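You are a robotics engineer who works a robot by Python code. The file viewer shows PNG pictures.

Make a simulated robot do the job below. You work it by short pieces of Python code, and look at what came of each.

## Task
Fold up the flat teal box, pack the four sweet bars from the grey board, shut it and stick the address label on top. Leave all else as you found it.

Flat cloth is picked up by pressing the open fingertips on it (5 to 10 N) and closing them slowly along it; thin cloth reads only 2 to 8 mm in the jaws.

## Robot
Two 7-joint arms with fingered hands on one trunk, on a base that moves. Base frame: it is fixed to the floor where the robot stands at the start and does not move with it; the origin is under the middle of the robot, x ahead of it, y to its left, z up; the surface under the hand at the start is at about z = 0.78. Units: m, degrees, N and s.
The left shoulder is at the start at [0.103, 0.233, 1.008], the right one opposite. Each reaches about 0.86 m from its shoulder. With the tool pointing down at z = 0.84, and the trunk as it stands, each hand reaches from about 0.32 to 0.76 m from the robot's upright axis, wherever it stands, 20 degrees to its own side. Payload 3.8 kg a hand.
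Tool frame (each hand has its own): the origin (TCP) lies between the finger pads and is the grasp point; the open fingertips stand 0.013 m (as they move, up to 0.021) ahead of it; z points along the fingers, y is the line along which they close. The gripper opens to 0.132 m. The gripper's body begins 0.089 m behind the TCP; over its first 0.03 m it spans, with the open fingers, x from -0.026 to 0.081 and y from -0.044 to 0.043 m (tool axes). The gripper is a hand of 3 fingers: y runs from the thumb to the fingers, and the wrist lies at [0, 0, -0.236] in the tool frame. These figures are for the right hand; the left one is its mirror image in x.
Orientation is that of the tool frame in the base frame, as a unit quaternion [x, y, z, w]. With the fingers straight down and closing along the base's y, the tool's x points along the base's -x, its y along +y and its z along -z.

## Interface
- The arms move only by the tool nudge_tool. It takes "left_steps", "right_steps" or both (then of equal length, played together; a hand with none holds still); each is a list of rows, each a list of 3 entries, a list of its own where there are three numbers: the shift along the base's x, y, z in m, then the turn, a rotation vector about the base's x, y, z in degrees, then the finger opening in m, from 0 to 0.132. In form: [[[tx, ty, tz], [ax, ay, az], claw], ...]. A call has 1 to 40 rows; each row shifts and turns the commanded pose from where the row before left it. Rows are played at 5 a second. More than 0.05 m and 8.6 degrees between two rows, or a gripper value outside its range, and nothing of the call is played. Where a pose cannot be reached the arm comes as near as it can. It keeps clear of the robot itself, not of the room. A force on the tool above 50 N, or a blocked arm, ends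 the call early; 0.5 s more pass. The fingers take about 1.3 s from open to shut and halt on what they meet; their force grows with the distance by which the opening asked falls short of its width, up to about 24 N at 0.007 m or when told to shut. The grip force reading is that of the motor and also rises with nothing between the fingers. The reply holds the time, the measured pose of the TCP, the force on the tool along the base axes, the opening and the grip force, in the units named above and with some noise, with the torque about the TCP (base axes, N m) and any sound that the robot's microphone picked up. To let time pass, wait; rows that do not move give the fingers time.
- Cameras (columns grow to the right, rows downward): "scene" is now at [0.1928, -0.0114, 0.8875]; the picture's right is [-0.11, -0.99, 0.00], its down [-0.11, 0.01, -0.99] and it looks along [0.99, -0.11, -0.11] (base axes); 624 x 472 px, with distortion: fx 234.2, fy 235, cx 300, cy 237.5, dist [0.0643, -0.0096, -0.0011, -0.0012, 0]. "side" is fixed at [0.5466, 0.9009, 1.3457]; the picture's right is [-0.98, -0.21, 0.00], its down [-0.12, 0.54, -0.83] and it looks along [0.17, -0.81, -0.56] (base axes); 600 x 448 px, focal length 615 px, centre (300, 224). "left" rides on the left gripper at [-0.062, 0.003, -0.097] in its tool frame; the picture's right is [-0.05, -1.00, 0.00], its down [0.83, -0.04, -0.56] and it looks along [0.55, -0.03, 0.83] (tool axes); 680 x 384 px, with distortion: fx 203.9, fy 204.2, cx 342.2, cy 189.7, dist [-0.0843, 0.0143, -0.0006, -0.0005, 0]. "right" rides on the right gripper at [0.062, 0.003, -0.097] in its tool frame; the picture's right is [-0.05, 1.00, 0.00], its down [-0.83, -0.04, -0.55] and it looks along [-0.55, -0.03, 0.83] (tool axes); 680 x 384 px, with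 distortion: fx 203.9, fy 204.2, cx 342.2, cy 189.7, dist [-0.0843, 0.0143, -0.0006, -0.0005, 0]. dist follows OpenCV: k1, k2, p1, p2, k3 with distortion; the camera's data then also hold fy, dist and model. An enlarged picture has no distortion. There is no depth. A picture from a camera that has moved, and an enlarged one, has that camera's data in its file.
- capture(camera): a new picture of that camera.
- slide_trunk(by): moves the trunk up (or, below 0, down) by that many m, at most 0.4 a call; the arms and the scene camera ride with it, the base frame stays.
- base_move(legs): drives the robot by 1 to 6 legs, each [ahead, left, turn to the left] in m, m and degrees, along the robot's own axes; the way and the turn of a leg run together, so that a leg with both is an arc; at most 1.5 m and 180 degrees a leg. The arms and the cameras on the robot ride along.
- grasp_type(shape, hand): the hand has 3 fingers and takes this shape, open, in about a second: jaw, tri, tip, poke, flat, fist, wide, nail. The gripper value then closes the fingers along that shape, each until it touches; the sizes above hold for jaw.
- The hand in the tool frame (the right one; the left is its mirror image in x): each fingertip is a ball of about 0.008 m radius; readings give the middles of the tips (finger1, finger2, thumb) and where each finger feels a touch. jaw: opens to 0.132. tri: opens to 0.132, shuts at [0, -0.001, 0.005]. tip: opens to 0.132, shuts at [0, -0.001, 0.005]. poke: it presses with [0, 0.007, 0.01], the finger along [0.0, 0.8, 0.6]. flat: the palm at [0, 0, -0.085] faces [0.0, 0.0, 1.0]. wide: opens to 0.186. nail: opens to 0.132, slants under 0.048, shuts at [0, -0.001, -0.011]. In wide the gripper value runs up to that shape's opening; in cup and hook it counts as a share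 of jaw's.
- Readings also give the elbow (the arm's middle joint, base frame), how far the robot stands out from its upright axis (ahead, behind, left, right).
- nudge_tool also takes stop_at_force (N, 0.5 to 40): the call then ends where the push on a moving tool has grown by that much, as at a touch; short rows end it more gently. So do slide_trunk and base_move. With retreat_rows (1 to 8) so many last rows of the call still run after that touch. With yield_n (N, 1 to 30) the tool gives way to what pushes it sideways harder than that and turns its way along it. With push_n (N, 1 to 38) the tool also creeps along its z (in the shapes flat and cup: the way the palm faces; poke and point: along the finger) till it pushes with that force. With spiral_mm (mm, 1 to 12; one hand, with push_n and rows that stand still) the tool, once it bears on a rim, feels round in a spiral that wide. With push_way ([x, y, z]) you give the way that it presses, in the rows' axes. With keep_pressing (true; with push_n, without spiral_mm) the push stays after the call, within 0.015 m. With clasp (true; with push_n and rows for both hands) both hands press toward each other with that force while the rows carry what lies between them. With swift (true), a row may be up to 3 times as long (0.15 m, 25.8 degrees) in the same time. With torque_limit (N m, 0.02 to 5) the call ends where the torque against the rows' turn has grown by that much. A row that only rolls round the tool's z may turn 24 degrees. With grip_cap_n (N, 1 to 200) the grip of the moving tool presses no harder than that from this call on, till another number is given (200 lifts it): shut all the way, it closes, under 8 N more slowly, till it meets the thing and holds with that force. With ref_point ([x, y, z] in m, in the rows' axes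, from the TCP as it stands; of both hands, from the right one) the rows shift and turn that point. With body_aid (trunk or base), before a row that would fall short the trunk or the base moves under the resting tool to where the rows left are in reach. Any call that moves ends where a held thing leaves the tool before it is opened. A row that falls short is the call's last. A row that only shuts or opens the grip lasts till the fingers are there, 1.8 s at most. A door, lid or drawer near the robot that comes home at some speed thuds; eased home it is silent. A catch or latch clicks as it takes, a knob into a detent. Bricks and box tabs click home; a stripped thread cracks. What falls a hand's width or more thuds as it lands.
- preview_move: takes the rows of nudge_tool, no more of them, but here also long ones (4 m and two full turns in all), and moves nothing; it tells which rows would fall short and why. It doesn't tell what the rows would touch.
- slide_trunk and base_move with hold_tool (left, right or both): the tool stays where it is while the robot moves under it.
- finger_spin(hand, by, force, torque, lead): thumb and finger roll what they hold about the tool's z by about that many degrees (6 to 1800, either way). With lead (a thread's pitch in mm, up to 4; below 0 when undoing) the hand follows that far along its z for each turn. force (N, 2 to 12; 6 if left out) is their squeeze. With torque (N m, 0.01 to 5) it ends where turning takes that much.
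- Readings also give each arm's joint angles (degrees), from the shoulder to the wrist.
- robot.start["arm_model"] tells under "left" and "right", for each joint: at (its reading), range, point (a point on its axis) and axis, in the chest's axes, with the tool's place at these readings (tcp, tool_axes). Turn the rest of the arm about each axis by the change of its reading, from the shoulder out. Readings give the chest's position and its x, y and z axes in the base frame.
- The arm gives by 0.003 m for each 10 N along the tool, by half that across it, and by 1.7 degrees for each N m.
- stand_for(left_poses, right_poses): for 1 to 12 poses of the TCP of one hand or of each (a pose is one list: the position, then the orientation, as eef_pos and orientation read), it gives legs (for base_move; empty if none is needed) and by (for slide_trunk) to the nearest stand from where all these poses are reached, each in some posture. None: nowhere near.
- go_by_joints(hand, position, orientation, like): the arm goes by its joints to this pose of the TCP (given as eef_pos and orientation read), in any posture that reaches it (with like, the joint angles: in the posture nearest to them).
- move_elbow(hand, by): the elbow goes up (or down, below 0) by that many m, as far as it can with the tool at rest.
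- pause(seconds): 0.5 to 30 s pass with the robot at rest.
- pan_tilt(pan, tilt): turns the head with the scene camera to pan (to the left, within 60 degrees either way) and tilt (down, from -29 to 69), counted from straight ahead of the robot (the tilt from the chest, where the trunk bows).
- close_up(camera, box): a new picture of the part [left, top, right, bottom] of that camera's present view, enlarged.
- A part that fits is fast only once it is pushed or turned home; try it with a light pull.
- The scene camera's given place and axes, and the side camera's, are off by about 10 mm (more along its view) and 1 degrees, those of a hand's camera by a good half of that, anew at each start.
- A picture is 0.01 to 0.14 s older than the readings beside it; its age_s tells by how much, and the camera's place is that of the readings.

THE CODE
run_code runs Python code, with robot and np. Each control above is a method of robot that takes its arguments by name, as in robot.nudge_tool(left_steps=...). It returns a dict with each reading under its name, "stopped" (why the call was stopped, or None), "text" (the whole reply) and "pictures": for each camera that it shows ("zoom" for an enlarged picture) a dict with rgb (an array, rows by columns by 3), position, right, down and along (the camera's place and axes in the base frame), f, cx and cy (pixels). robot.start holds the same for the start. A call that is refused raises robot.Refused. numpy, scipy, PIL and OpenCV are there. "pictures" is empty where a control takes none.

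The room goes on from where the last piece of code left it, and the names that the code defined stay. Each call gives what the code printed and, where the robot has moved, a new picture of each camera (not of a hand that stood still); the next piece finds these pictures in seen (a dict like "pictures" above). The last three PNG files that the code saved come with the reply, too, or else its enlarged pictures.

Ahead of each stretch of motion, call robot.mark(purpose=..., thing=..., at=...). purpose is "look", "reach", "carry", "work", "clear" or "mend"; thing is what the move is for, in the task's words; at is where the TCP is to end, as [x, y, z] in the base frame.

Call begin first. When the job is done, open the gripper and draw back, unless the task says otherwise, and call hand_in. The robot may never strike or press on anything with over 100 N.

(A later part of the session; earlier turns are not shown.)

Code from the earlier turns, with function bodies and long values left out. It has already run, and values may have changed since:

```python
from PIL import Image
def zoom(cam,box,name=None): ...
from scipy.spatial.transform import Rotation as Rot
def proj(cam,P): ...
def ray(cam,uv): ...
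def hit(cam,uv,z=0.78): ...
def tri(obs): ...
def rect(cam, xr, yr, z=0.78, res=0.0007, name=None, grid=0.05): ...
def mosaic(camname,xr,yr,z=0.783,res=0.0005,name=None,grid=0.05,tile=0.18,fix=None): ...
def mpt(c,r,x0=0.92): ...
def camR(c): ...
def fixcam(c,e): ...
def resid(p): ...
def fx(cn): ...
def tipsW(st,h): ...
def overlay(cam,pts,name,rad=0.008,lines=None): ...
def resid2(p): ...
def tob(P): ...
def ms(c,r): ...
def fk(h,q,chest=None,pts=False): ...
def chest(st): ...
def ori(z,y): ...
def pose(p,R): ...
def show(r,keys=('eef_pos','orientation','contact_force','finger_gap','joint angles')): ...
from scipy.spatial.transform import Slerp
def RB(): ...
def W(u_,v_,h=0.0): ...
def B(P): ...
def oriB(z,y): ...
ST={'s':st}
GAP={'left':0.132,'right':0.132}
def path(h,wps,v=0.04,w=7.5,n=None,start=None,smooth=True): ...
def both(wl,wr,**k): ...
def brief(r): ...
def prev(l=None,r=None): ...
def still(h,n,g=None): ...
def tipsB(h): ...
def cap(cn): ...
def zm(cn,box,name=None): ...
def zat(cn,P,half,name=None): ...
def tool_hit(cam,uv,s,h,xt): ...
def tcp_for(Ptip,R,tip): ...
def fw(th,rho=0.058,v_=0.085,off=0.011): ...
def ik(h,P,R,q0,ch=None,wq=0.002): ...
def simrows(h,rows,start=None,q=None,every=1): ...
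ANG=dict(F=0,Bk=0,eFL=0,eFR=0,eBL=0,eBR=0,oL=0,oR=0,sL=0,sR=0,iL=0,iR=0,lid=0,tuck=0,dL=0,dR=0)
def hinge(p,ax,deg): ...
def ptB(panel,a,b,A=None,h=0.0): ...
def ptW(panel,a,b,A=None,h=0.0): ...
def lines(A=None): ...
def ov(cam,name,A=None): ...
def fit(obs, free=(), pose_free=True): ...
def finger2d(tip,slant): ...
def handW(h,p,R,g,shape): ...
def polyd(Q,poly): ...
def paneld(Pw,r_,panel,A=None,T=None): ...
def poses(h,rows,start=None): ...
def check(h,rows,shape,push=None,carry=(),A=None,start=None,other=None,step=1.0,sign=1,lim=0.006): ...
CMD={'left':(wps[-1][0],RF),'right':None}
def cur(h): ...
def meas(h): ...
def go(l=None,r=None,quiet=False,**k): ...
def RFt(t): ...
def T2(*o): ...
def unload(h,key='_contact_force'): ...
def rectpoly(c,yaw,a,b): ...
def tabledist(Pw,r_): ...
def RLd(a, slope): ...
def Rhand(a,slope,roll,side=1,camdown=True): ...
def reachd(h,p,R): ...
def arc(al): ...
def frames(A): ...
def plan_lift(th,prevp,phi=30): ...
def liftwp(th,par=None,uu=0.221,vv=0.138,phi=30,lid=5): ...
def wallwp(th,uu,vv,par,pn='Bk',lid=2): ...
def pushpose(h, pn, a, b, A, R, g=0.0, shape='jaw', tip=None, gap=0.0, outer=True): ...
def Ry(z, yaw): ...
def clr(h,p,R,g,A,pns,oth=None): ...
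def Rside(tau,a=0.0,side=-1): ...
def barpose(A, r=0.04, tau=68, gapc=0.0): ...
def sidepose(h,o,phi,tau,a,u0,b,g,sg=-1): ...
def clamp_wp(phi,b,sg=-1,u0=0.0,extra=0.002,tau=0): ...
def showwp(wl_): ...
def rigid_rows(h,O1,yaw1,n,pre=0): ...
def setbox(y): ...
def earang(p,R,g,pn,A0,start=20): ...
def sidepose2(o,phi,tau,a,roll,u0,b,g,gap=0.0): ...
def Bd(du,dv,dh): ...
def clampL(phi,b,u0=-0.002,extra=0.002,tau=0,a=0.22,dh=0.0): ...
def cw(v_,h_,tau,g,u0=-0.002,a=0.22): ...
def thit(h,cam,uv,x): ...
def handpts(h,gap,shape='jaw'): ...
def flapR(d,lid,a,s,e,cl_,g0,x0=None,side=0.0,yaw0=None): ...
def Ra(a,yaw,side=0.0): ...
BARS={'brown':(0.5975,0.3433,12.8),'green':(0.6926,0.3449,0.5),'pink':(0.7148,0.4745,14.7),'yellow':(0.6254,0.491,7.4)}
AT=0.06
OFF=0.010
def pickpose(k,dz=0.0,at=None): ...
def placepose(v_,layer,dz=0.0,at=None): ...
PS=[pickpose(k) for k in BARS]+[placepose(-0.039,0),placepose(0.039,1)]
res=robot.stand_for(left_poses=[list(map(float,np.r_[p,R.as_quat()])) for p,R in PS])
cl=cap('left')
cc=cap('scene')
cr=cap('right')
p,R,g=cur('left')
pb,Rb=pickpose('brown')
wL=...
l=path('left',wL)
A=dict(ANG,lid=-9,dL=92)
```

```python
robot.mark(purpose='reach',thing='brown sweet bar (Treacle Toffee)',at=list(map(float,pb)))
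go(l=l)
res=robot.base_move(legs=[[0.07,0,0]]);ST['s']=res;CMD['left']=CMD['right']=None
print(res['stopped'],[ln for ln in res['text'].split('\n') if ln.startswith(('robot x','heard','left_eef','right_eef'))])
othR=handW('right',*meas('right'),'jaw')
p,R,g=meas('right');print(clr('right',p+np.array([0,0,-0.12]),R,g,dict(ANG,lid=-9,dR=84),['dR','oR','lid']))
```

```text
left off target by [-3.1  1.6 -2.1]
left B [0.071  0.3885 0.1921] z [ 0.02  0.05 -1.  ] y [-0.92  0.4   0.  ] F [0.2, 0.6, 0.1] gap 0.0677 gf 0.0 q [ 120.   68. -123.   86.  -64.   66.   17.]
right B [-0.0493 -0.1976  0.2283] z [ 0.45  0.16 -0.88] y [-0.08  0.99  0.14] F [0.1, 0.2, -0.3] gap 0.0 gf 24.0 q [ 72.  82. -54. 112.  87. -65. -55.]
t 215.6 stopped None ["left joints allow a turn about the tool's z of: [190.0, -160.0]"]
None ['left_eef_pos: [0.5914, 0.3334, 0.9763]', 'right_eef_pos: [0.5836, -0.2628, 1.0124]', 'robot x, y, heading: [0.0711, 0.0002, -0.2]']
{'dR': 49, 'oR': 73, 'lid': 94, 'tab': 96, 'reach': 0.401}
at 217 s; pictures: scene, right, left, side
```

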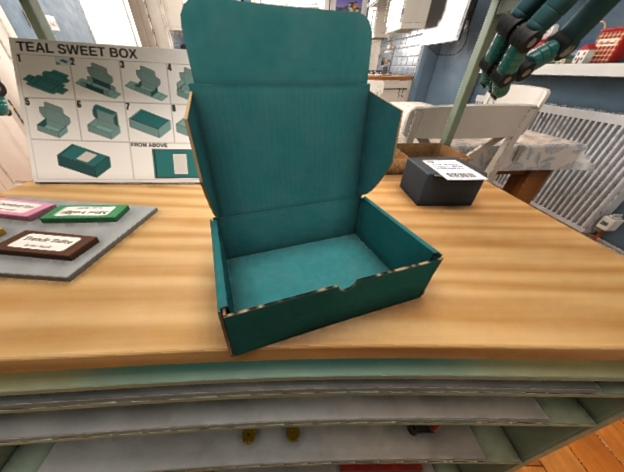

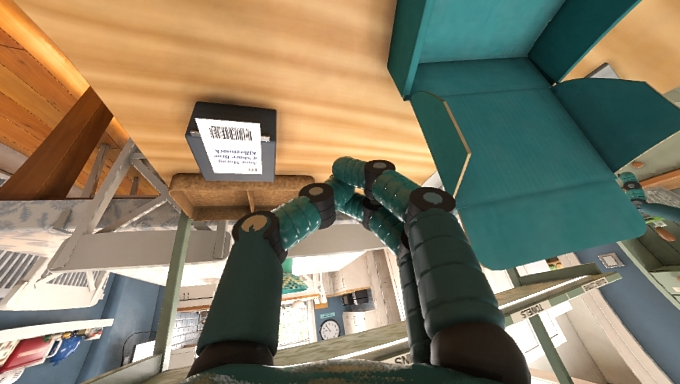

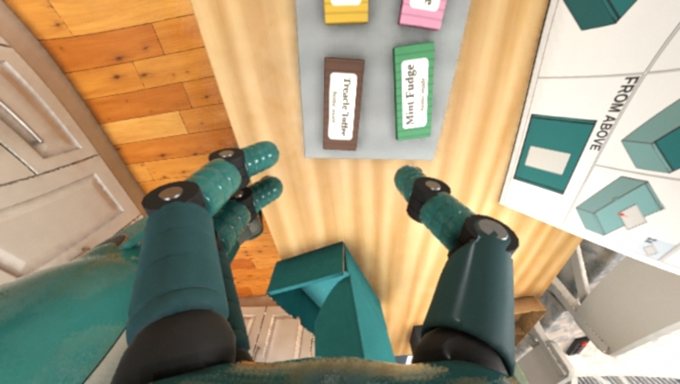

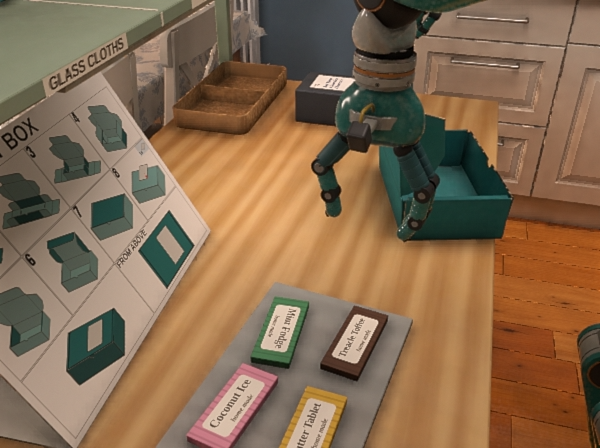

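```python
c1=zat('scene',W(-0.02,0.0,0.05),0.2,'a.png')
c2=zat('scene',W(0.06,0.0,0.17),0.22,'b.png')
c3=zat('side',W(-0.02,0.02,0.05),0.17,'c.png')
cr=cap('right');cl=cap('left')
```

```text
at 217 s; pictures: a.png, b.png, c.png
```

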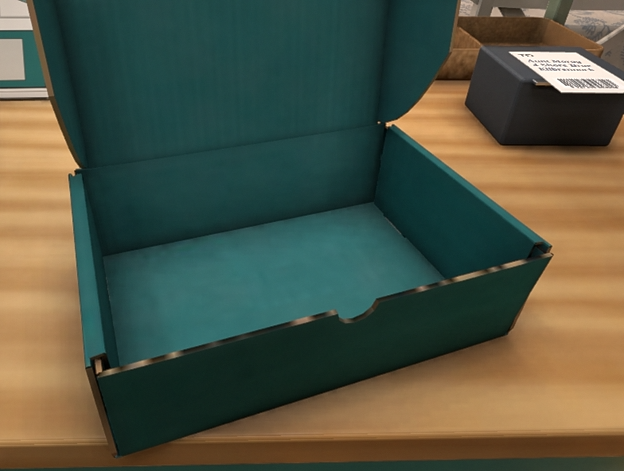

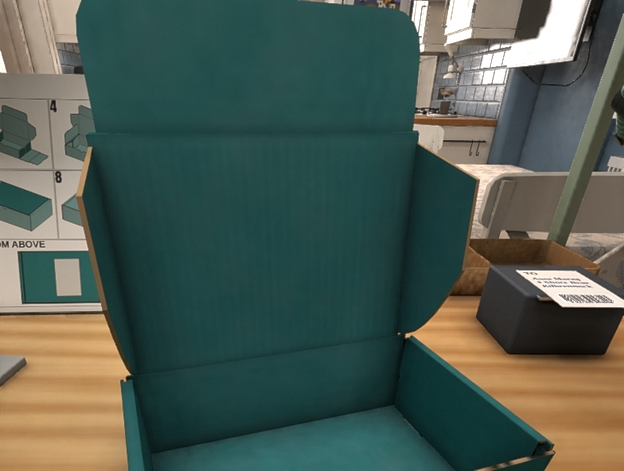

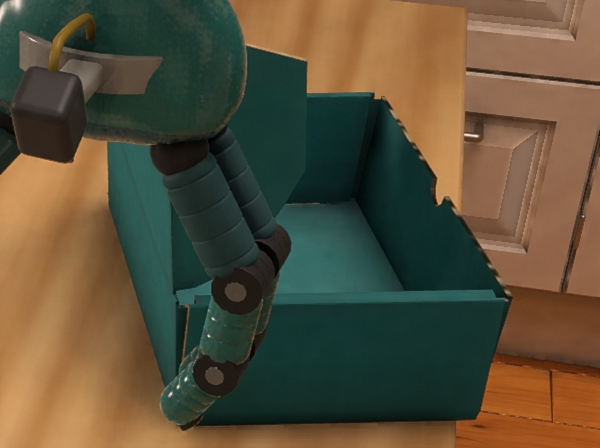

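```python
obs=[(c1,(333,311),'F',-0.151,0.012),(c1,(378,299),'F',-0.151,-0.012),(c1,(88,367),'oL',-0.08,0.1957,-0.0015),(c1,(550,251),'oR',-0.08,-0.1957,-0.0015),(c1,(115,455),'oL',-0.08,0.1217,-0.0015),(c1,(103,257),'base',0.0785,0.1145),(c1,(374,202),'base',0.0785,-0.1145),
(c3,(475,418),'oL',-0.08,0.1217,-0.003),(c3,(505,301),'oL',-0.08,0.1957,-0.003),(c3,(189,307),'oL',0.08,0.1957,-0.003),(c3,(307,60),'dL',0.278,0.176,-0.003),
(c2,(476,180),'dR',0.278,-0.176,-0.0015),(c2,(464,266),'dR',0.2205,-0.176,-0.0015),(c2,(80,196),'dL',0.278,0.176,-0.0015),(c2,(417,144),'dR',0.3004,-0.112,-0.0015),(c2,(90,148),'dL',0.3004,0.112,-0.0015),(c2,(417,132),'lid',0.3066,-0.112),(c2,(87,134),'lid',0.3066,0.112),
(cr,(470,153),'dR',0.278,-0.176,-0.0015),(cr,(444,99),'dR',0.2205,-0.176,-0.0015),(cr,(678,118),'dL',0.278,0.176,-0.0015)]
fit(obs[:-1],free=['lid','dL','dR','F','Bk'])
ov(c1,'a.png');ov(c2,'b.png');ov(cr,'c.png')
Pc=W(-0.082,0.1255);print(Pc,0.408+0.067*(Pc[1]+0.04)-Pc[0])
```

```text
O [ 0.5092 -0.0468] yaw 13.91 {'lid': 0.4, 'dL': 83.2, 'dR': 83.9, 'F': 85.3, 'Bk': 83.2} res mm [0.2 0.5 0.6 1.6 1.6 1.8 1.8 2.7 0.7 1.3 1.5 1.9 2.3 1.6 1.9 2.2 2.  1.5 0.3 1.8]
[0.3995 0.0553 0.783 ] 0.014931054129960986
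at 217 s; pictures: a.png, b.png, c.png
```

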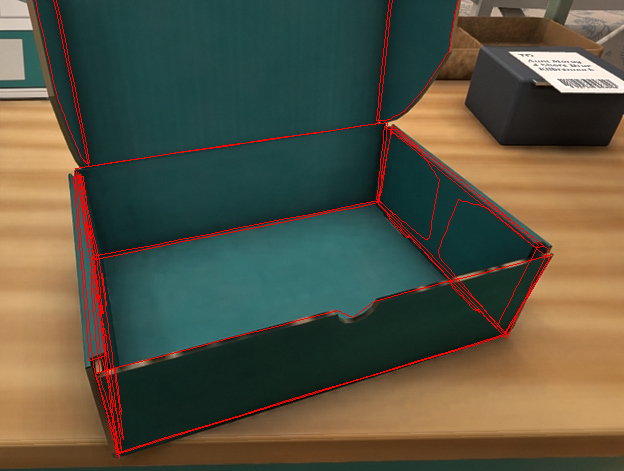

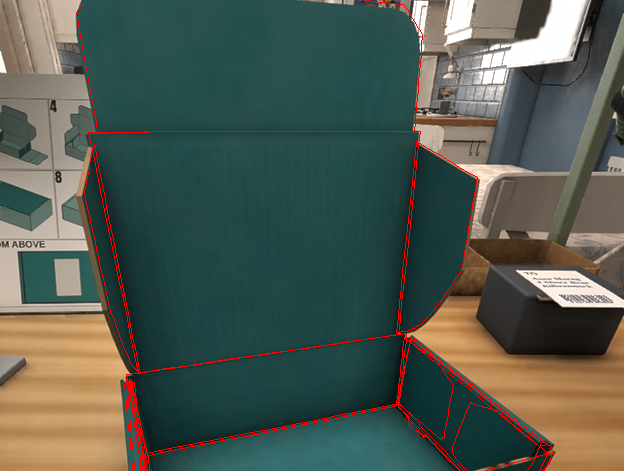

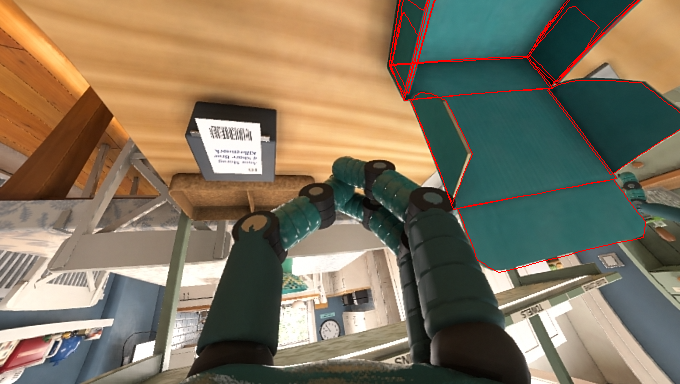

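```python
robot.mark(purpose='reach',thing='brown sweet bar (Treacle Toffee)',at=list(map(float,pb)))
res=robot.slide_trunk(by=-0.12);ST['s']=res;CMD['left']=CMD['right']=None
brief(res);print([ln for ln in res['text'].split('\n') if ln.startswith(('robot x','heard','left_eef','right_eef','chest','left_elbow','right_elbow'))])
print([round(float(reachd('left',p,R)),3) for p,R in PS])
def barlines(k):
    x,y,t=BARS[k];t=np.radians(t);e=np.array([np.sin(t),np.cos(t),0]);w=np.array([np.cos(t),-np.sin(t),0]);c=np.array([x,y,0.7995])
    return [c+a*0.0575*e+b*0.0235*w for a,b in((1,1),(1,-1),(-1,-1),(-1,1),(1,1))]
z1=zat('left',np.array([0.62,0.345,0.7995]),0.13,'a.png');overlay(z1,[],'a.png',lines=[barlines(k) for k in BARS])
```

```text
left B [0.1716 0.3496 0.0719] z [ 0.03  0.05 -1.  ] y [-0.89  0.45 -0.01] F [-0.2, -0.2, 0.7] gap 0.0678 gf 0.0 q [106.  85. -72. 102. -85.  89.  29.]
right B [ 0.0209 -0.2277  0.1093] z [ 0.46  0.14 -0.88] y [-0.03  0.99  0.14] F [-0.6, 0.2, 0.5] gap 0.0 gf 24.4 q [ 65.  89. -22. 123.  86. -74. -50.]
t 219.3 stopped None []
['left_eef_pos: [0.5918, 0.3338, 0.8549]', 'left_elbow: [0.3469, 0.4981, 1.099]', 'right_eef_pos: [0.5842, -0.2628, 0.8923]', 'right_elbow: [0.2865, -0.5372, 1.0482]', 'robot x, y, heading: [0.0713, 0.0002, -0.2]', 'chest position: [0.1153, 0.0002, 1.0499]', 'chest axes: [[0.8749, 0.0, -0.4842], [0.0, 1.0, 0.0], [0.4842, 0.0, 0.8749]]']
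[0.438, 0.537, 0.588, 0.515, 0.485, 0.423]
at 219 s; pictures: scene, right, left, side, a.png
```

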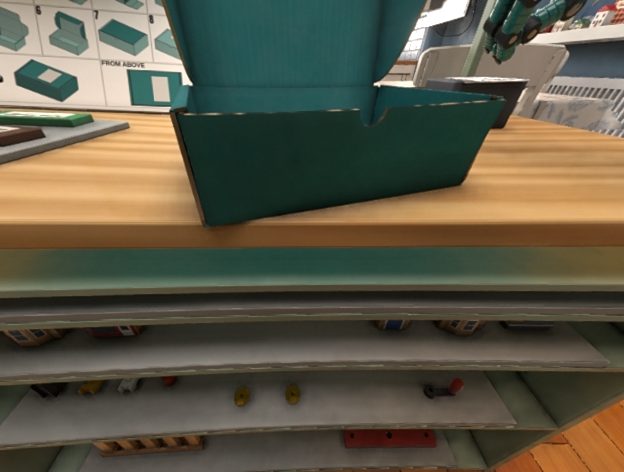

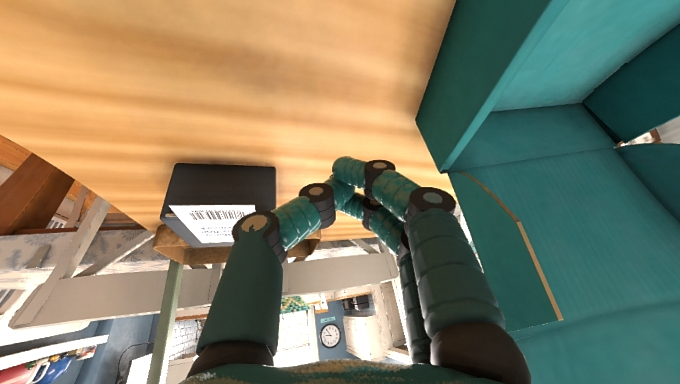

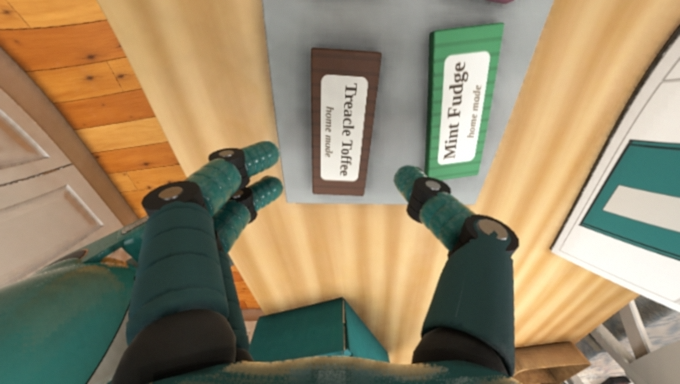

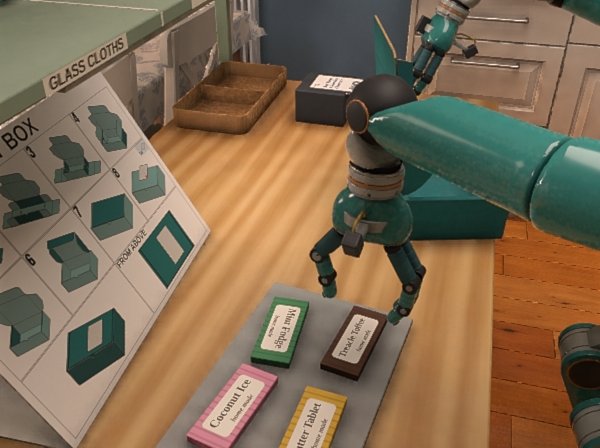

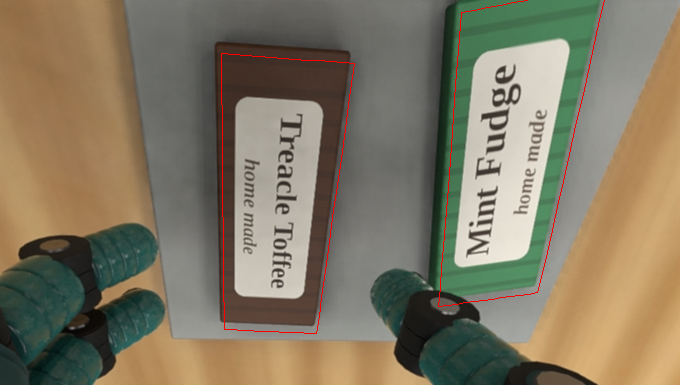

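```python
print(cap('scene')['position'])
for k in BARS: BARS[k]=(BARS[k][0]-0.0013,BARS[k][1]+0.003,BARS[k][2])
pb,Rb=pickpose('brown')
l=path('left',[(pb+np.array([0,0,0.018]),Rb,0.066,0.03),(pb,Rb,0.064,0.012)])
robot.mark(purpose='reach',thing='brown sweet bar (Treacle Toffee)',at=list(map(float,pb)))
go(l=l,quiet=True)
print(np.array(ST['s']['left_eef_pos'])-pb,ST['s']['left_contact_force'],ST['s']['left_touch'] if 'left_touch' in ST['s'] else None)
res=go(l=still('left',1,0.0),grip_cap_n=12)
print(np.array(tipsW(res,'left')).round(4))
z1=zat('side',pb,0.07,'a.png')
```

```text
[ 0.252  -0.0014  0.8763]
[-0.0003 -0.0004  0.0013] [0.0, 0.3, 3.4] [None, [0.0166, 0.0405, 0.0142], None]
left B [0.1736 0.3514 0.0204] z [ 0.02  0.06 -1.  ] y [-0.9   0.45  0.01] F [0.6, 0.6, 4.0] gap 0.0483 gf 4.2 q [100.  83. -74. 101. -88.  84.  29.]
right B [ 0.0214 -0.2279  0.1102] z [ 0.45  0.13 -0.88] y [-0.03  0.99  0.14] F [-0.9, -0.5, 0.0] gap 0.0 gf 24.4 q [ 65.  89. -22. 123.  86. -74. -50.]
t 221.2 stopped None ['left_mean force: [-0.78, 0.32, 3.89]', 'left_touch: [[-0.0122, 0.0241, 0.0051], [0.0162, 0.0378, 0.0135], [0.0, -0.0241, 0.0041]]', 'right_mean force: [-0.21, -0.07, -0.2]', "left joints allow a turn about the tool's z of: [200.0, -140.0]"]
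[[0.5647 0.3548 0.7987]
 [0.5528 0.333  0.7987]
 [0.6237 0.329  0.7994]]
at 221 s; pictures: scene, left, side, a.png
```

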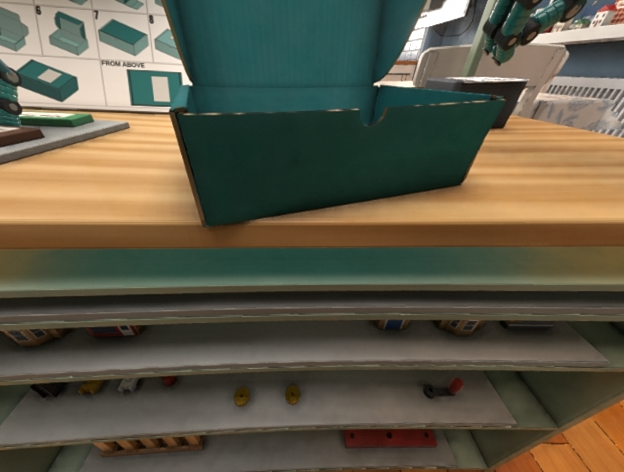

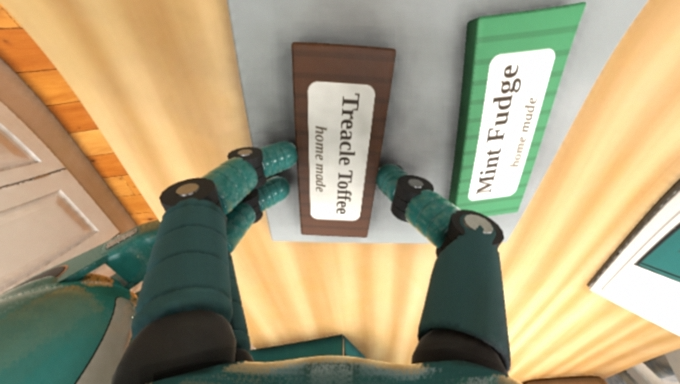

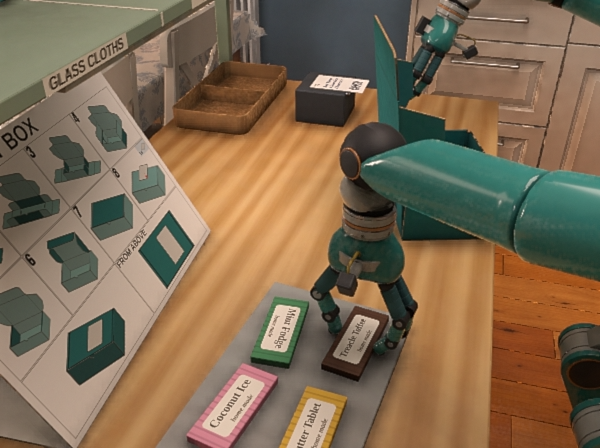

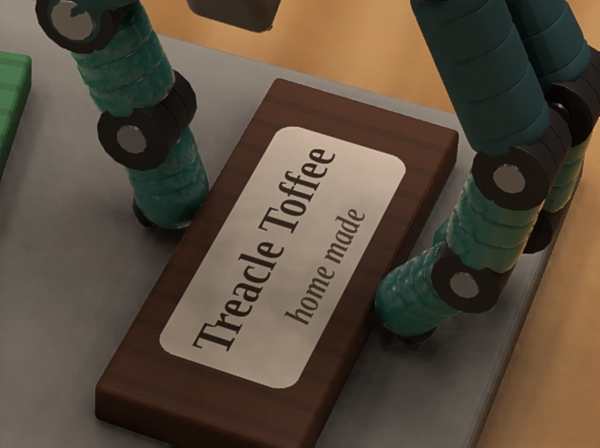

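```python
robot.mark(purpose='carry',thing='brown sweet bar (Treacle Toffee)',at=list(map(float,placepose(-0.039,0)[0])))
res=go(l=[[[0,0,0.0012],[0,0,0],0.0]]+still('left',2,0.0),grip_cap_n=12)
print(res['left_fingertips'])
l=[[[0,0,0.006],[0,0,0],0.0],[[0,0,0.014],[0,0,0],0.0],[[0,0,0.02],[0,0,0],0.0]]
res=go(l=l)
print(res['left_fingertips'])
z1=zat('side',meas('left')[0],0.08,'a.png')
```

```text
left B [0.1734 0.3514 0.02  ] z [ 0.02  0.06 -1.  ] y [-0.9   0.45  0.01] F [-0.4, 0.0, 1.9] gap 0.0452 gf 12.2 q [100.  83. -74. 101. -88.  84.  30.]
right B [ 0.0215 -0.228   0.1101] z [ 0.45  0.13 -0.88] y [-0.03  0.99  0.14] F [-1.4, 0.3, 0.6] gap 0.0 gf 23.8 q [ 65.  89. -22. 123.  86. -74. -50.]
t 221.9 stopped None ['left_mean force: [-0.24, -0.1, 1.73]', 'left_touch: [[-0.0104, 0.025, 0.0064], [0.0142, 0.0301, 0.0088], [-0.0001, -0.0231, 0.0044]]', 'right_mean force: [0.09, 0.14, 0.43]', "left joints allow a turn about the tool's z of: [200.0, -140.0]"]
[[-0.0116, 0.0308, 0.0044], [0.0116, 0.031, 0.0038], [-0.0002, -0.0286, 0.003]]
left B [0.173  0.3495 0.0609] z [ 0.02  0.06 -1.  ] y [-0.9   0.45  0.01] F [-0.7, 0.4, -1.2] gap 0.0449 gf 12.2 q [104.  84. -71. 102. -86.  89.  29.]
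right B [ 0.0217 -0.2279  0.11  ] z [ 0.45  0.13 -0.88] y [-0.03  0.99  0.14] F [1.7, 0.2, 0.1] gap 0.0 gf 23.8 q [ 65.  89. -22. 123.  86. -74. -50.]
t 223.0 stopped None ['left_touch: [[-0.0107, 0.0248, 0.0048], [0.0121, 0.0265, 0.0045], [0.0005, -0.0232, 0.0041]]', "left joints allow a turn about the tool's z of: [200.0, -140.0]"]
[[-0.0116, 0.0308, 0.0044], [0.0125, 0.0321, 0.0048], [-0.0002, -0.0286, 0.003]]
at 223 s; pictures: scene, left, side, a.png
```

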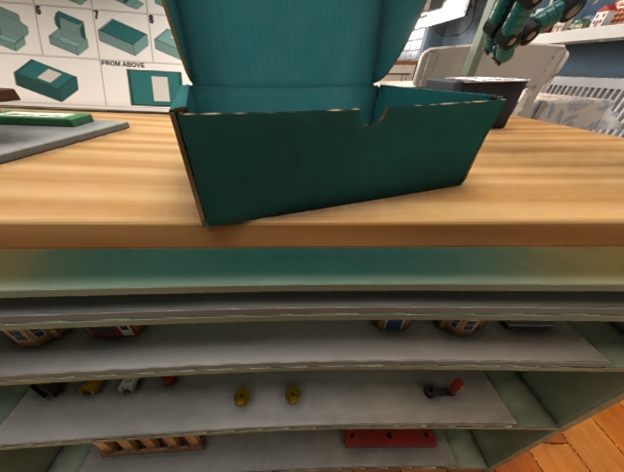

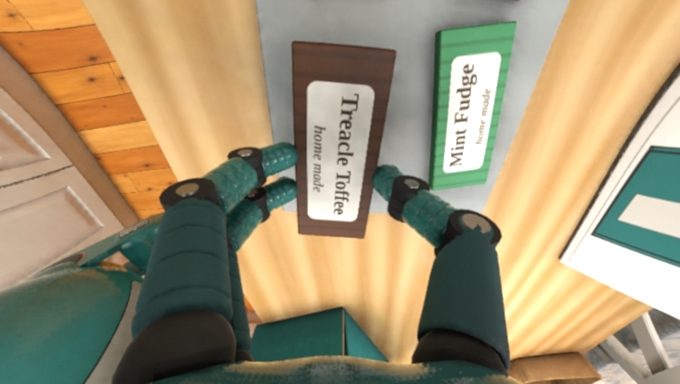

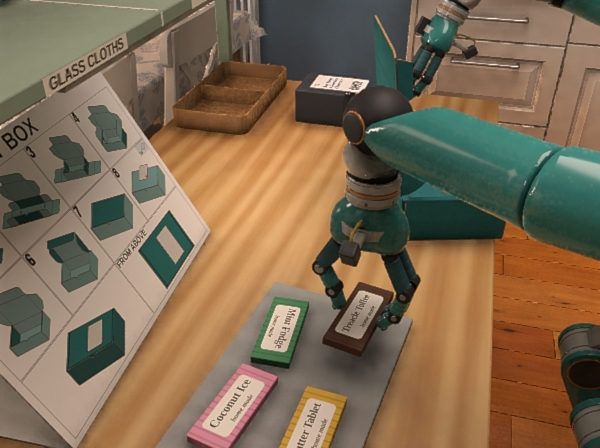

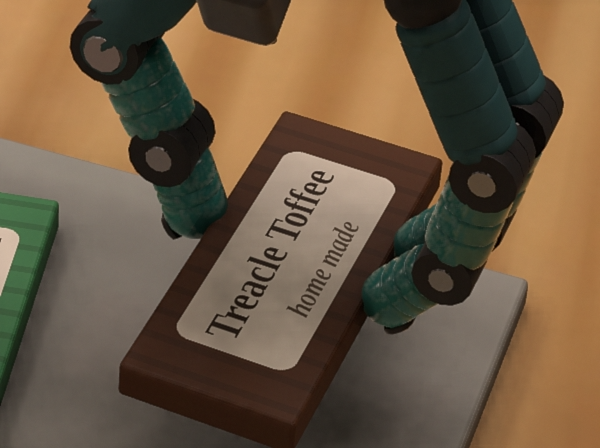

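```python
BARP=np.array([[-OFF+a,b,0.0095] for a in np.linspace(-0.052,0.052,11) for b in (-0.018,0,0.018)])
def barclr(p,R,A=None):
    Pw=p+(R*Rot.from_euler('y',np.arcsin(AT))).apply(BARP);r_=np.full(len(Pw),0.007);T=frames(A or ANG)
    return {pn:round(paneld(Pw,r_,pn,T=T).min()*1000) for pn in('F','Bk','dL','sL','oL','iL','iR')}
def carrywp(v_,layer):
    pp,Rp=placepose(v_,layer,dz=0.001)
    w=[(W(0.075,0.285,0.112),Ra(0.06,48),0.0,0.045),(W(-0.045,0.19,0.122),Ra(0.06,20),0.0,0.045),(W(-0.064,0.105,0.122),Ra(0.06,4),0.0,0.04),(W(-0.045,max(v_,0.02)+0.012,0.118),Rp,0.0,0.035),(W(-0.014,v_,0.10),Rp,0.0,0.03),(pp+np.array([0,0,0.035]),Rp,0.0,0.03),(pp+np.array([0,0,0.004]),Rp,0.0,0.016)]
    return w,pp,Rp
w,pp,Rp=carrywp(-0.039,0)
l=path('left',w);othR=handW('right',*meas('right'),'jaw')
for p_,R_,g_ in poses('left',l): print(B(p_).round(3),clr('left',p_,R_,0.046,ANG,['lid','dL','dR','iL','iR','F'],othR),barclr(p_,R_))
simrows('left',l,every=4)
```

```text
[0.141 0.33  0.083] {'lid': 172, 'dL': 170, 'dR': 394, 'iL': 206, 'iR': 417, 'F': 277, 'tab': 53, 'oth': 479, 'reach': 0.405} {'F': 255, 'Bk': 163, 'dL': 170, 'sL': 165, 'oL': 163, 'iL': 170, 'iR': 397}
[0.108 0.308 0.102] {'lid': 154, 'dL': 148, 'dR': 376, 'iL': 174, 'iR': 393, 'F': 246, 'tab': 75, 'oth': 456, 'reach': 0.375} {'F': 218, 'Bk': 138, 'dL': 143, 'sL': 137, 'oL': 135, 'iL': 142, 'iR': 372}
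[0.076 0.286 0.112] {'lid': 128, 'dL': 126, 'dR': 350, 'iL': 145, 'iR': 366, 'F': 213, 'tab': 98, 'oth': 433, 'reach': 0.348} {'F': 183, 'Bk': 121, 'dL': 117, 'sL': 116, 'oL': 115, 'iL': 121, 'iR': 351}
[0.04  0.264 0.116] {'lid': 104, 'dL': 95, 'dR': 324, 'iL': 120, 'iR': 339, 'F': 181, 'tab': 104, 'oth': 400, 'reach': 0.321} {'F': 143, 'Bk': 119, 'dL': 99, 'sL': 98, 'oL': 98, 'iL': 104, 'iR': 332}
[0.003 0.242 0.119] {'lid': 98, 'dL': 66, 'dR': 303, 'iL': 100, 'iR': 315, 'F': 140, 'tab': 108, 'oth': 371, 'reach': 0.295} {'F': 104, 'Bk': 128, 'dL': 98, 'sL': 82, 'oL': 82, 'iL': 87, 'iR': 313}
[-0.029  0.218  0.121] {'lid': 109, 'dL': 54, 'dR': 280, 'iL': 77, 'iR': 290, 'F': 100, 'tab': 111, 'oth': 343, 'reach': 0.28} {'F': 72, 'Bk': 120, 'dL': 94, 'sL': 65, 'oL': 64, 'iL': 70, 'iR': 293}
[-0.046  0.188  0.122] {'lid': 118, 'dL': 56, 'dR': 252, 'iL': 53, 'iR': 259, 'F': 69, 'tab': 112, 'oth': 311, 'reach': 0.284} {'F': 49, 'Bk': 99, 'dL': 69, 'sL': 45, 'oL': 46, 'iL': 49, 'iR': 267}
[-0.054  0.15   0.122] {'lid': 98, 'dL': 49, 'dR': 219, 'iL': 37, 'iR': 222, 'F': 51, 'tab': 112, 'oth': 274, 'reach': 0.302} {'F': 36, 'Bk': 83, 'dL': 36, 'sL': 33, 'oL': 34, 'iL': 35, 'iR': 235}
[-0.063  0.112  0.122] {'lid': 91, 'dL': 36, 'dR': 189, 'iL': 42, 'iR': 187, 'F': 43, 'tab': 112, 'oth': 238, 'reach': 0.324} {'F': 35, 'Bk': 88, 'dL': 37, 'sL': 32, 'oL': 34, 'iL': 33, 'iR': 203}
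[-0.063  0.079  0.121] {'lid': 90, 'dL': 45, 'dR': 162, 'iL': 36, 'iR': 156, 'F': 38, 'tab': 111, 'oth': 206, 'reach': 0.35} {'F': 34, 'Bk': 88, 'dL': 41, 'sL': 35, 'oL': 39, 'iL': 35, 'iR': 172}
[-0.05   0.046  0.119] {'lid': 78, 'dL': 63, 'dR': 129, 'iL': 48, 'iR': 125, 'F': 40, 'tab': 108, 'oth': 171, 'reach': 0.383} {'F': 32, 'Bk': 76, 'dL': 55, 'sL': 56, 'oL': 61, 'iL': 55, 'iR': 140}
[-0.039  0.015  0.116] {'lid': 66, 'dL': 69, 'dR': 98, 'iL': 70, 'iR': 97, 'F': 44, 'tab': 106, 'oth': 139, 'reach': 0.414} {'F': 29, 'Bk': 65, 'dL': 79, 'sL': 82, 'oL': 88, 'iL': 81, 'iR': 110}
[-0.025 -0.018  0.111] {'lid': 51, 'dL': 85, 'dR': 65, 'iL': 96, 'iR': 66, 'F': 51, 'tab': 100, 'oth': 103, 'reach': 0.447} {'F': 28, 'Bk': 50, 'dL': 109, 'sL': 112, 'oL': 117, 'iL': 111, 'iR': 77}
[-0.015 -0.038  0.103] {'lid': 40, 'dL': 99, 'dR': 45, 'iL': 111, 'iR': 44, 'F': 55, 'tab': 92, 'oth': 82, 'reach': 0.468} {'F': 28, 'Bk': 37, 'dL': 128, 'sL': 131, 'oL': 136, 'iL': 129, 'iR': 55}
[-0.013 -0.039  0.081] {'lid': 36, 'dL': 101, 'dR': 47, 'iL': 103, 'iR': 32, 'F': 51, 'tab': 70, 'oth': 82, 'reach': 0.467} {'F': 21, 'Bk': 30, 'dL': 129, 'sL': 130, 'oL': 135, 'iL': 129, 'iR': 50}
[-0.012 -0.039  0.05 ] {'lid': 32, 'dL': 105, 'dR': 52, 'iL': 92, 'iR': 20, 'F': 48, 'tab': 39, 'oth': 91, 'reach': 0.465} {'F': 20, 'Bk': 26, 'dL': 134, 'sL': 133, 'oL': 135, 'iL': 129, 'iR': 51}
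[-0.012 -0.039  0.031] {'lid': 30, 'dL': 108, 'dR': 51, 'iL': 90, 'iR': 12, 'F': 45, 'tab': 21, 'oth': 97, 'reach': 0.465} {'F': 18, 'Bk': 23, 'dL': 139, 'sL': 138, 'oL': 135, 'iL': 129, 'iR': 51}
[-0.012 -0.039  0.019] {'lid': 29, 'dL': 111, 'dR': 52, 'iL': 90, 'iR': 12, 'F': 44, 'tab': 8, 'oth': 97, 'reach': 0.465} {'F': 17, 'Bk': 22, 'dL': 144, 'sL': 143, 'oL': 135, 'iL': 129, 'iR': 51}
1 [106.  87. -69. 110. -84.  90.  31.] 0.0 0.0 [0.34 0.5  1.1 ] [0.56 0.3  1.1 ]
5 [113.  80. -64. 135. -77.  92.  39.] 0.0 0.0 [0.37 0.48 1.12] [0.44 0.19 1.14]
9 [120.  50. -65. 129. -78.  96.  36.] 0.0 0.0 [0.47 0.34 1.11] [0.41 0.04 1.14]
13 [124.  31. -70. 100. -85.  96.  21.] 0.0 0.0 [0.48 0.22 1.1 ] [ 0.48 -0.07  1.13]
17 [118.  26. -76.  95. -93.  90.  18.] 0.0 0.0 [0.49 0.21 1.06] [ 0.49 -0.09  1.05]
18 [117.  26. -77.  95. -94.  89.  18.] 0.0 0.0 [0.49 0.21 1.05] [ 0.49 -0.09  1.04]
at 223 s; pictures: none, as the robot has not moved
```

```python
def carrywp(v_,layer):
    pp,Rp=placepose(v_,layer,dz=0.001)
    w=[(W(0.075,0.285,0.112),Ra(0.06,48),0.0,0.045),(W(-0.03,0.19,0.122),Ra(0.06,20),0.0,0.045),(W(-0.052,0.11,0.122),Ra(0.06,4),0.0,0.04),(W(-0.036,max(v_,0.02)+0.014,0.118),Rp,0.0,0.035),(W(-0.014,v_,0.10),Rp,0.0,0.03),(pp+np.array([0,0,0.035]),Rp,0.0,0.03),(pp+np.array([0,0,0.004]),Rp,0.0,0.016)]
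    return w,pp,Rp
def armclr(h,q=None,A=None):
    J=fk(h,q if q is not None else ST['s'][h+'_joint angles'],chest(ST['s']),True)[2];e,w_=J[3],J[5]
    Pw=np.linspace(e,w_,12);r_=np.linspace(0.06,0.042,12);T=frames(A or ANG)
    return e.round(3),{pn:round(paneld(Pw,r_,pn,T=T).min()*1000) for pn in('lid','tuck','dL','dR')}
w,pp,Rp=carrywp(-0.039,0)
l=path('left',w[:5])
res=go(l=l)
print(armclr('left'))
q,e1,e2=ik('left',pp,Rp,res['left_joint angles']);print(q.round(),armclr('left',q))
cl=cap('left');ov(cl,'l.png')
```

```text
left B [-0.0147 -0.0383  0.0996] z [ 0.06  0.01 -1.  ] y [0.   1.   0.01] F [0.4, 0.1, -0.3] gap 0.045 gf 12.2 q [126.  28. -73.  94. -85.  94.  17.]
right B [ 0.0218 -0.2278  0.11  ] z [ 0.45  0.13 -0.88] y [-0.03  0.99  0.14] F [0.0, 0.2, -0.4] gap 0.0 gf 24.4 q [ 66.  89. -22. 123.  86. -74. -50.]
t 226.3 stopped None ['left_touch: [[-0.0109, 0.0249, 0.0046], [0.0118, 0.0256, 0.0047], [-0.0001, -0.0233, 0.004]]', "left joints allow a turn about the tool's z of: [190.0, -150.0]"]
(array([0.482, 0.204, 1.102]), {'lid': 87, 'tuck': 62, 'dL': 74, 'dR': 125})
[118.  26. -79.  95. -93.  87.  18.] (array([0.485, 0.207, 1.056]), {'lid': 50, 'tuck': 48, 'dL': 15, 'dR': 70})
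at 226 s; pictures: scene, left, side, l.png
```

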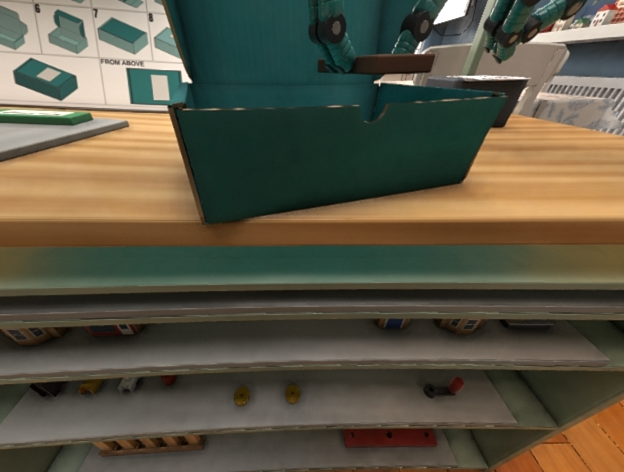

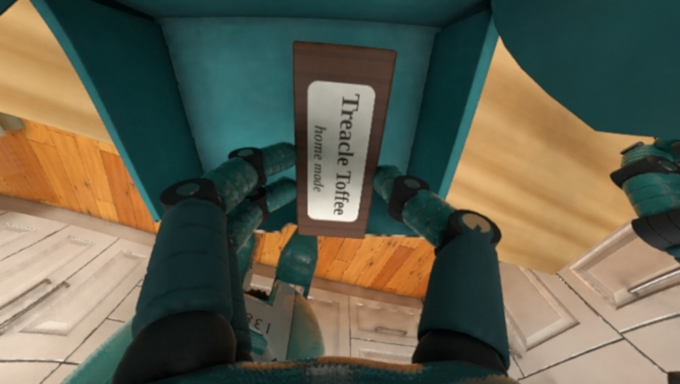

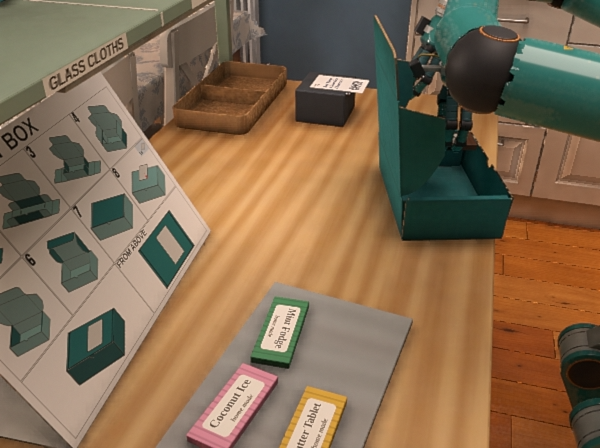

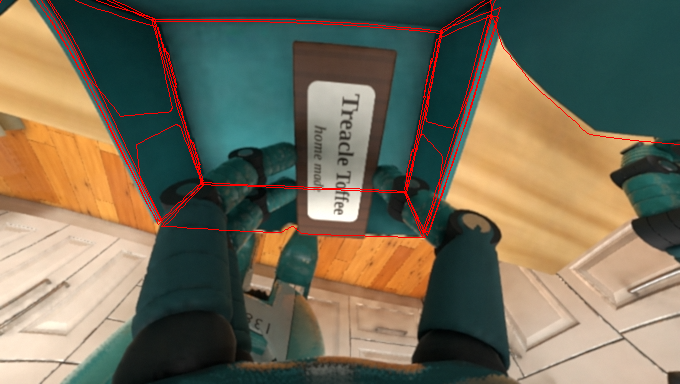

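```python
def setdown(w,pp,Rp):
    go(l=path('left',w),quiet=True)
    res=go(l=path('left',[(pp+np.array([0,0,-0.003]),Rp,0.0,0.003)]),stop_at_force=2.5,quiet=True)
    print('down',B(res['left_eef_pos']).round(4),res['stopped'],res['left_contact_force'],armclr('left'))
    return res
res=setdown(w[5:],pp,Rp)
cl=cap('left');ov(cl,'l.png')
```

```text
down [-0.012  -0.0384  0.0143] stopped in row 3 (left hand): the force on the tool changed by as much as was asked; the commanded pose now lies on the row's line, as far along as the tool got [0.3, -0.1, 2.0] (array([0.485, 0.204, 1.054]), {'lid': 49, 'tuck': 47, 'dL': 14, 'dR': 68})
at 229 s; pictures: scene, left, side, l.png
```

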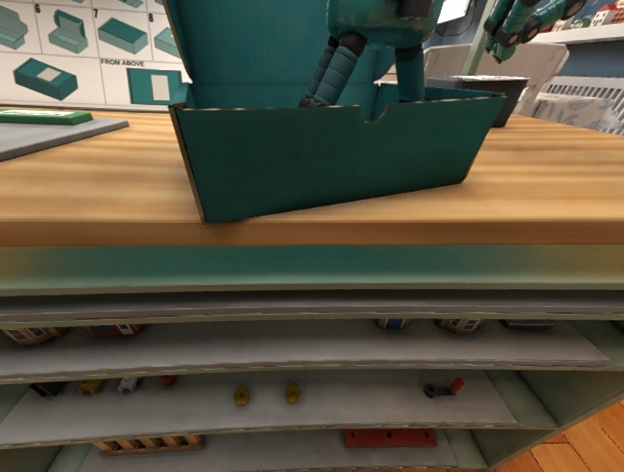

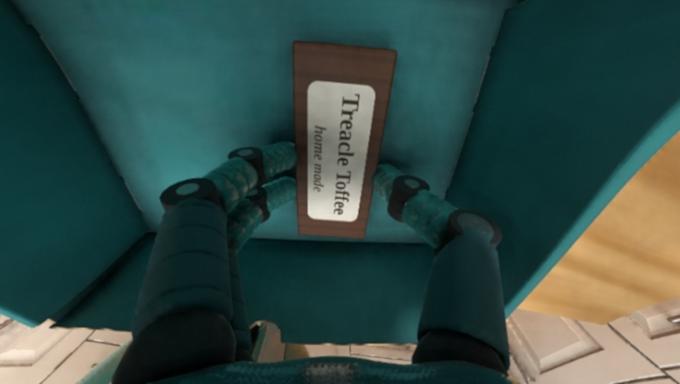

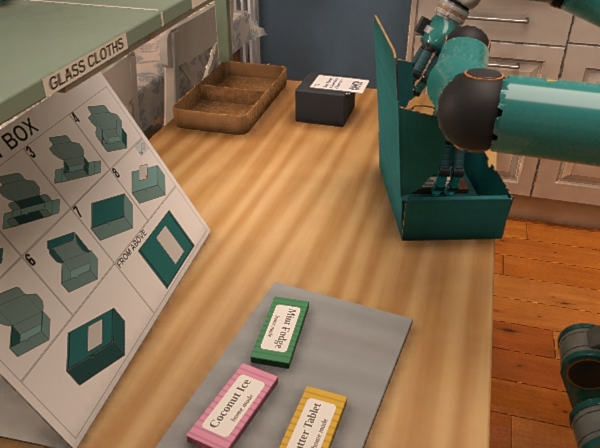

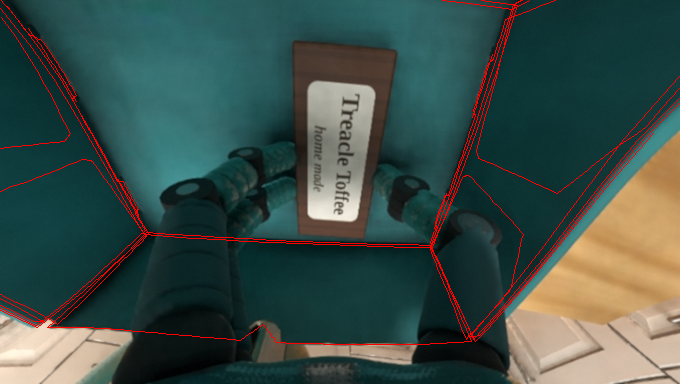

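```python
def backwp(k,v_):
    p,R,g=cur('left');pk,Rk=pickpose(k,dz=0.001)
    w=[(p+np.array([0,0,0.03]),R,0.057,0.025),(W(-0.015,v_,0.095),R,0.058,0.04),(W(-0.036,max(v_,0.02)+0.014,0.116),R,0.06,0.04),(W(-0.05,0.11,0.12),Ra(0.06,5),0.062,0.045),(W(-0.025,0.19,0.12),Ra(0.06,22),0.064,0.048),(0.5*(W(-0.025,0.19,0)+pk)*[1,1,0]+np.array([0,0,0.89]),Slerp([0,1],Rot.concatenate([Ra(0.06,22),Rk]))(0.62),0.066,0.048),(pk+np.array([0,0,0.035]),Rk,0.066,0.045)]
    return w,pk,Rk
def letgo_and_back(k,v_):
    robot.mark(purpose='clear',thing='sweet bar in the box',at=list(map(float,W(-0.015,v_,0.095))))
    go(l=[[[0,0,0.001],[0,0,0],0.056],[[0,0,0],[0,0,0],0.057]],quiet=True)
    w,pk,Rk=backwp(k,v_);l=path('left',w)
    cs_=[clr('left',p_,R_,g_,ANG,['lid','dL','dR','iL','iR','sL','F']) for p_,R_,g_ in poses('left',l)]
    m={k_:min(c_[k_] for c_ in cs_[1:]) for k_ in cs_[0]};print(len(l),m)
    assert min(v for k_,v in m.items() if k_!='reach')>=6
    robot.mark(purpose='reach',thing=k+' sweet bar',at=list(map(float,pk)))
    go(l=l)
    z1=zat('left',np.array([BARS[k][0],BARS[k][1],0.7995]),0.12,'a.png');overlay(z1,[],'a.png',lines=[barlines(k_) for k_ in BARS])
    return pk,Rk
pk,Rk=letgo_and_back('green',-0.039)
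```

```text
17 {'lid': 36, 'dL': 27, 'dR': 45, 'iL': 37, 'iR': 26, 'sL': 35, 'F': 42, 'tab': 24, 'reach': 0.295}
left B [0.2671 0.3299 0.0554] z [ 0.01  0.06 -1.  ] y [-0.97  0.25  0.  ] F [-0.1, -0.6, 0.6] gap 0.0651 gf 0.0 q [107.  68. -72.  72. -89.  92.  28.]
right B [ 0.0216 -0.2278  0.1101] z [ 0.45  0.13 -0.88] y [-0.03  0.99  0.14] F [-0.5, -0.5, 0.9] gap 0.0 gf 24.1 q [ 65.  89. -22. 123.  85. -73. -50.]
t 234.2 stopped None ["left joints allow a turn about the tool's z of: [200.0, -140.0]"]
at 234 s; pictures: scene, left, side, a.png
```

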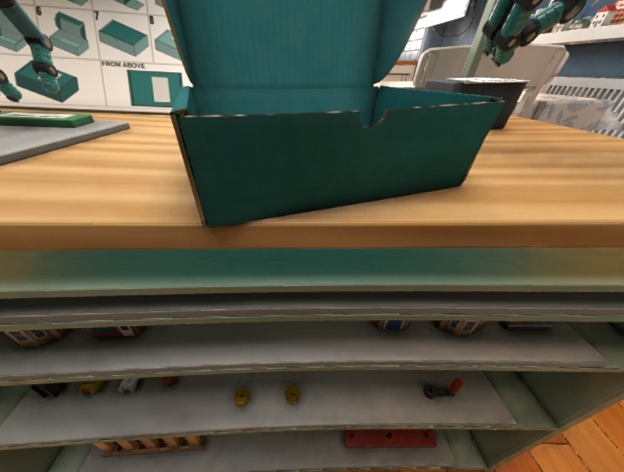

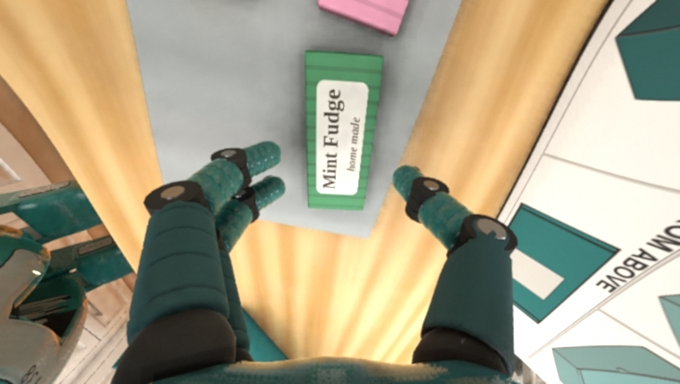

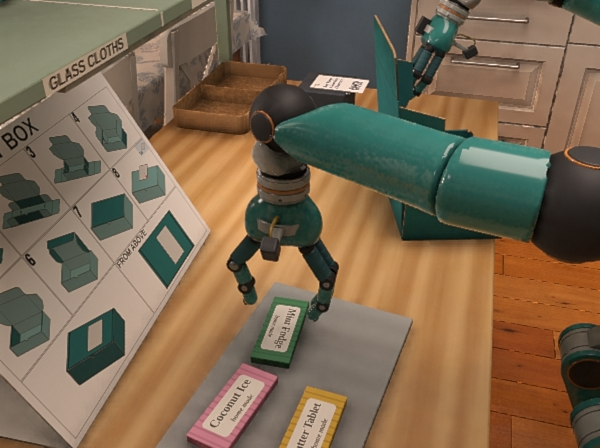

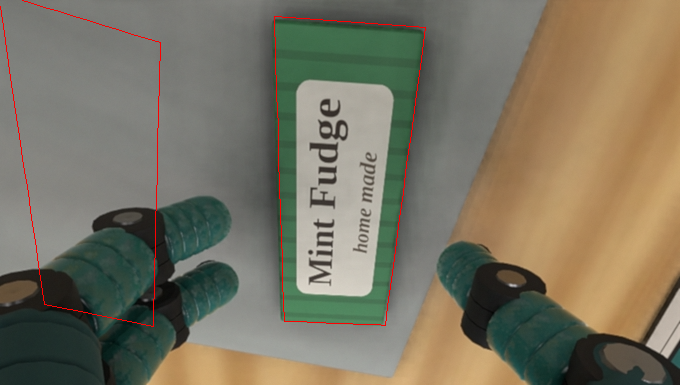

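```python
def pick(k,v_,layer):
    pk,Rk=pickpose(k,dz=0.0012)
    go(l=path('left',[(pk+np.array([0,0,0.012]),Rk,0.063,0.025),(pk,Rk,0.06,0.012)]),quiet=True)
    print('at',(np.array(ST['s']['left_eef_pos'])-pk).round(4),ST['s']['left_contact_force'])
    res=go(l=still('left',3,0.0),grip_cap_n=12,quiet=True)
    print('grip',res['left_finger_gap'],res['left_grasp_force'],res['left_touch'],res['left_contact_force'])
    robot.mark(purpose='carry',thing=k+' sweet bar',at=list(map(float,placepose(v_,layer)[0])))
    res=go(l=[[[0,0,0.006],[0,0,0],0.0],[[0,0,0.014],[0,0,0],0.0],[[0,0,0.02],[0,0,0],0.0]],quiet=True)
    print('up',res['left_finger_gap'],res['left_grasp_force'],res['left_touch'],res['stopped'])
    return res
res=pick('green',0.039,0)
```

```text
at [-0.0008 -0.0017  0.0005] [0.1, 0.6, 5.2]
grip 0.0442 12.1 [[-0.01, 0.0251, 0.0051], [0.0136, 0.0293, 0.0087], [-0.0004, -0.0234, 0.0032]] [-0.9, 0.3, 4.2]
up 0.0436 12.2 [[-0.0104, 0.0248, 0.0045], [0.0117, 0.0256, 0.0051], [-0.0008, -0.0229, 0.0032]] None
at 238 s; pictures: scene, left, side
```

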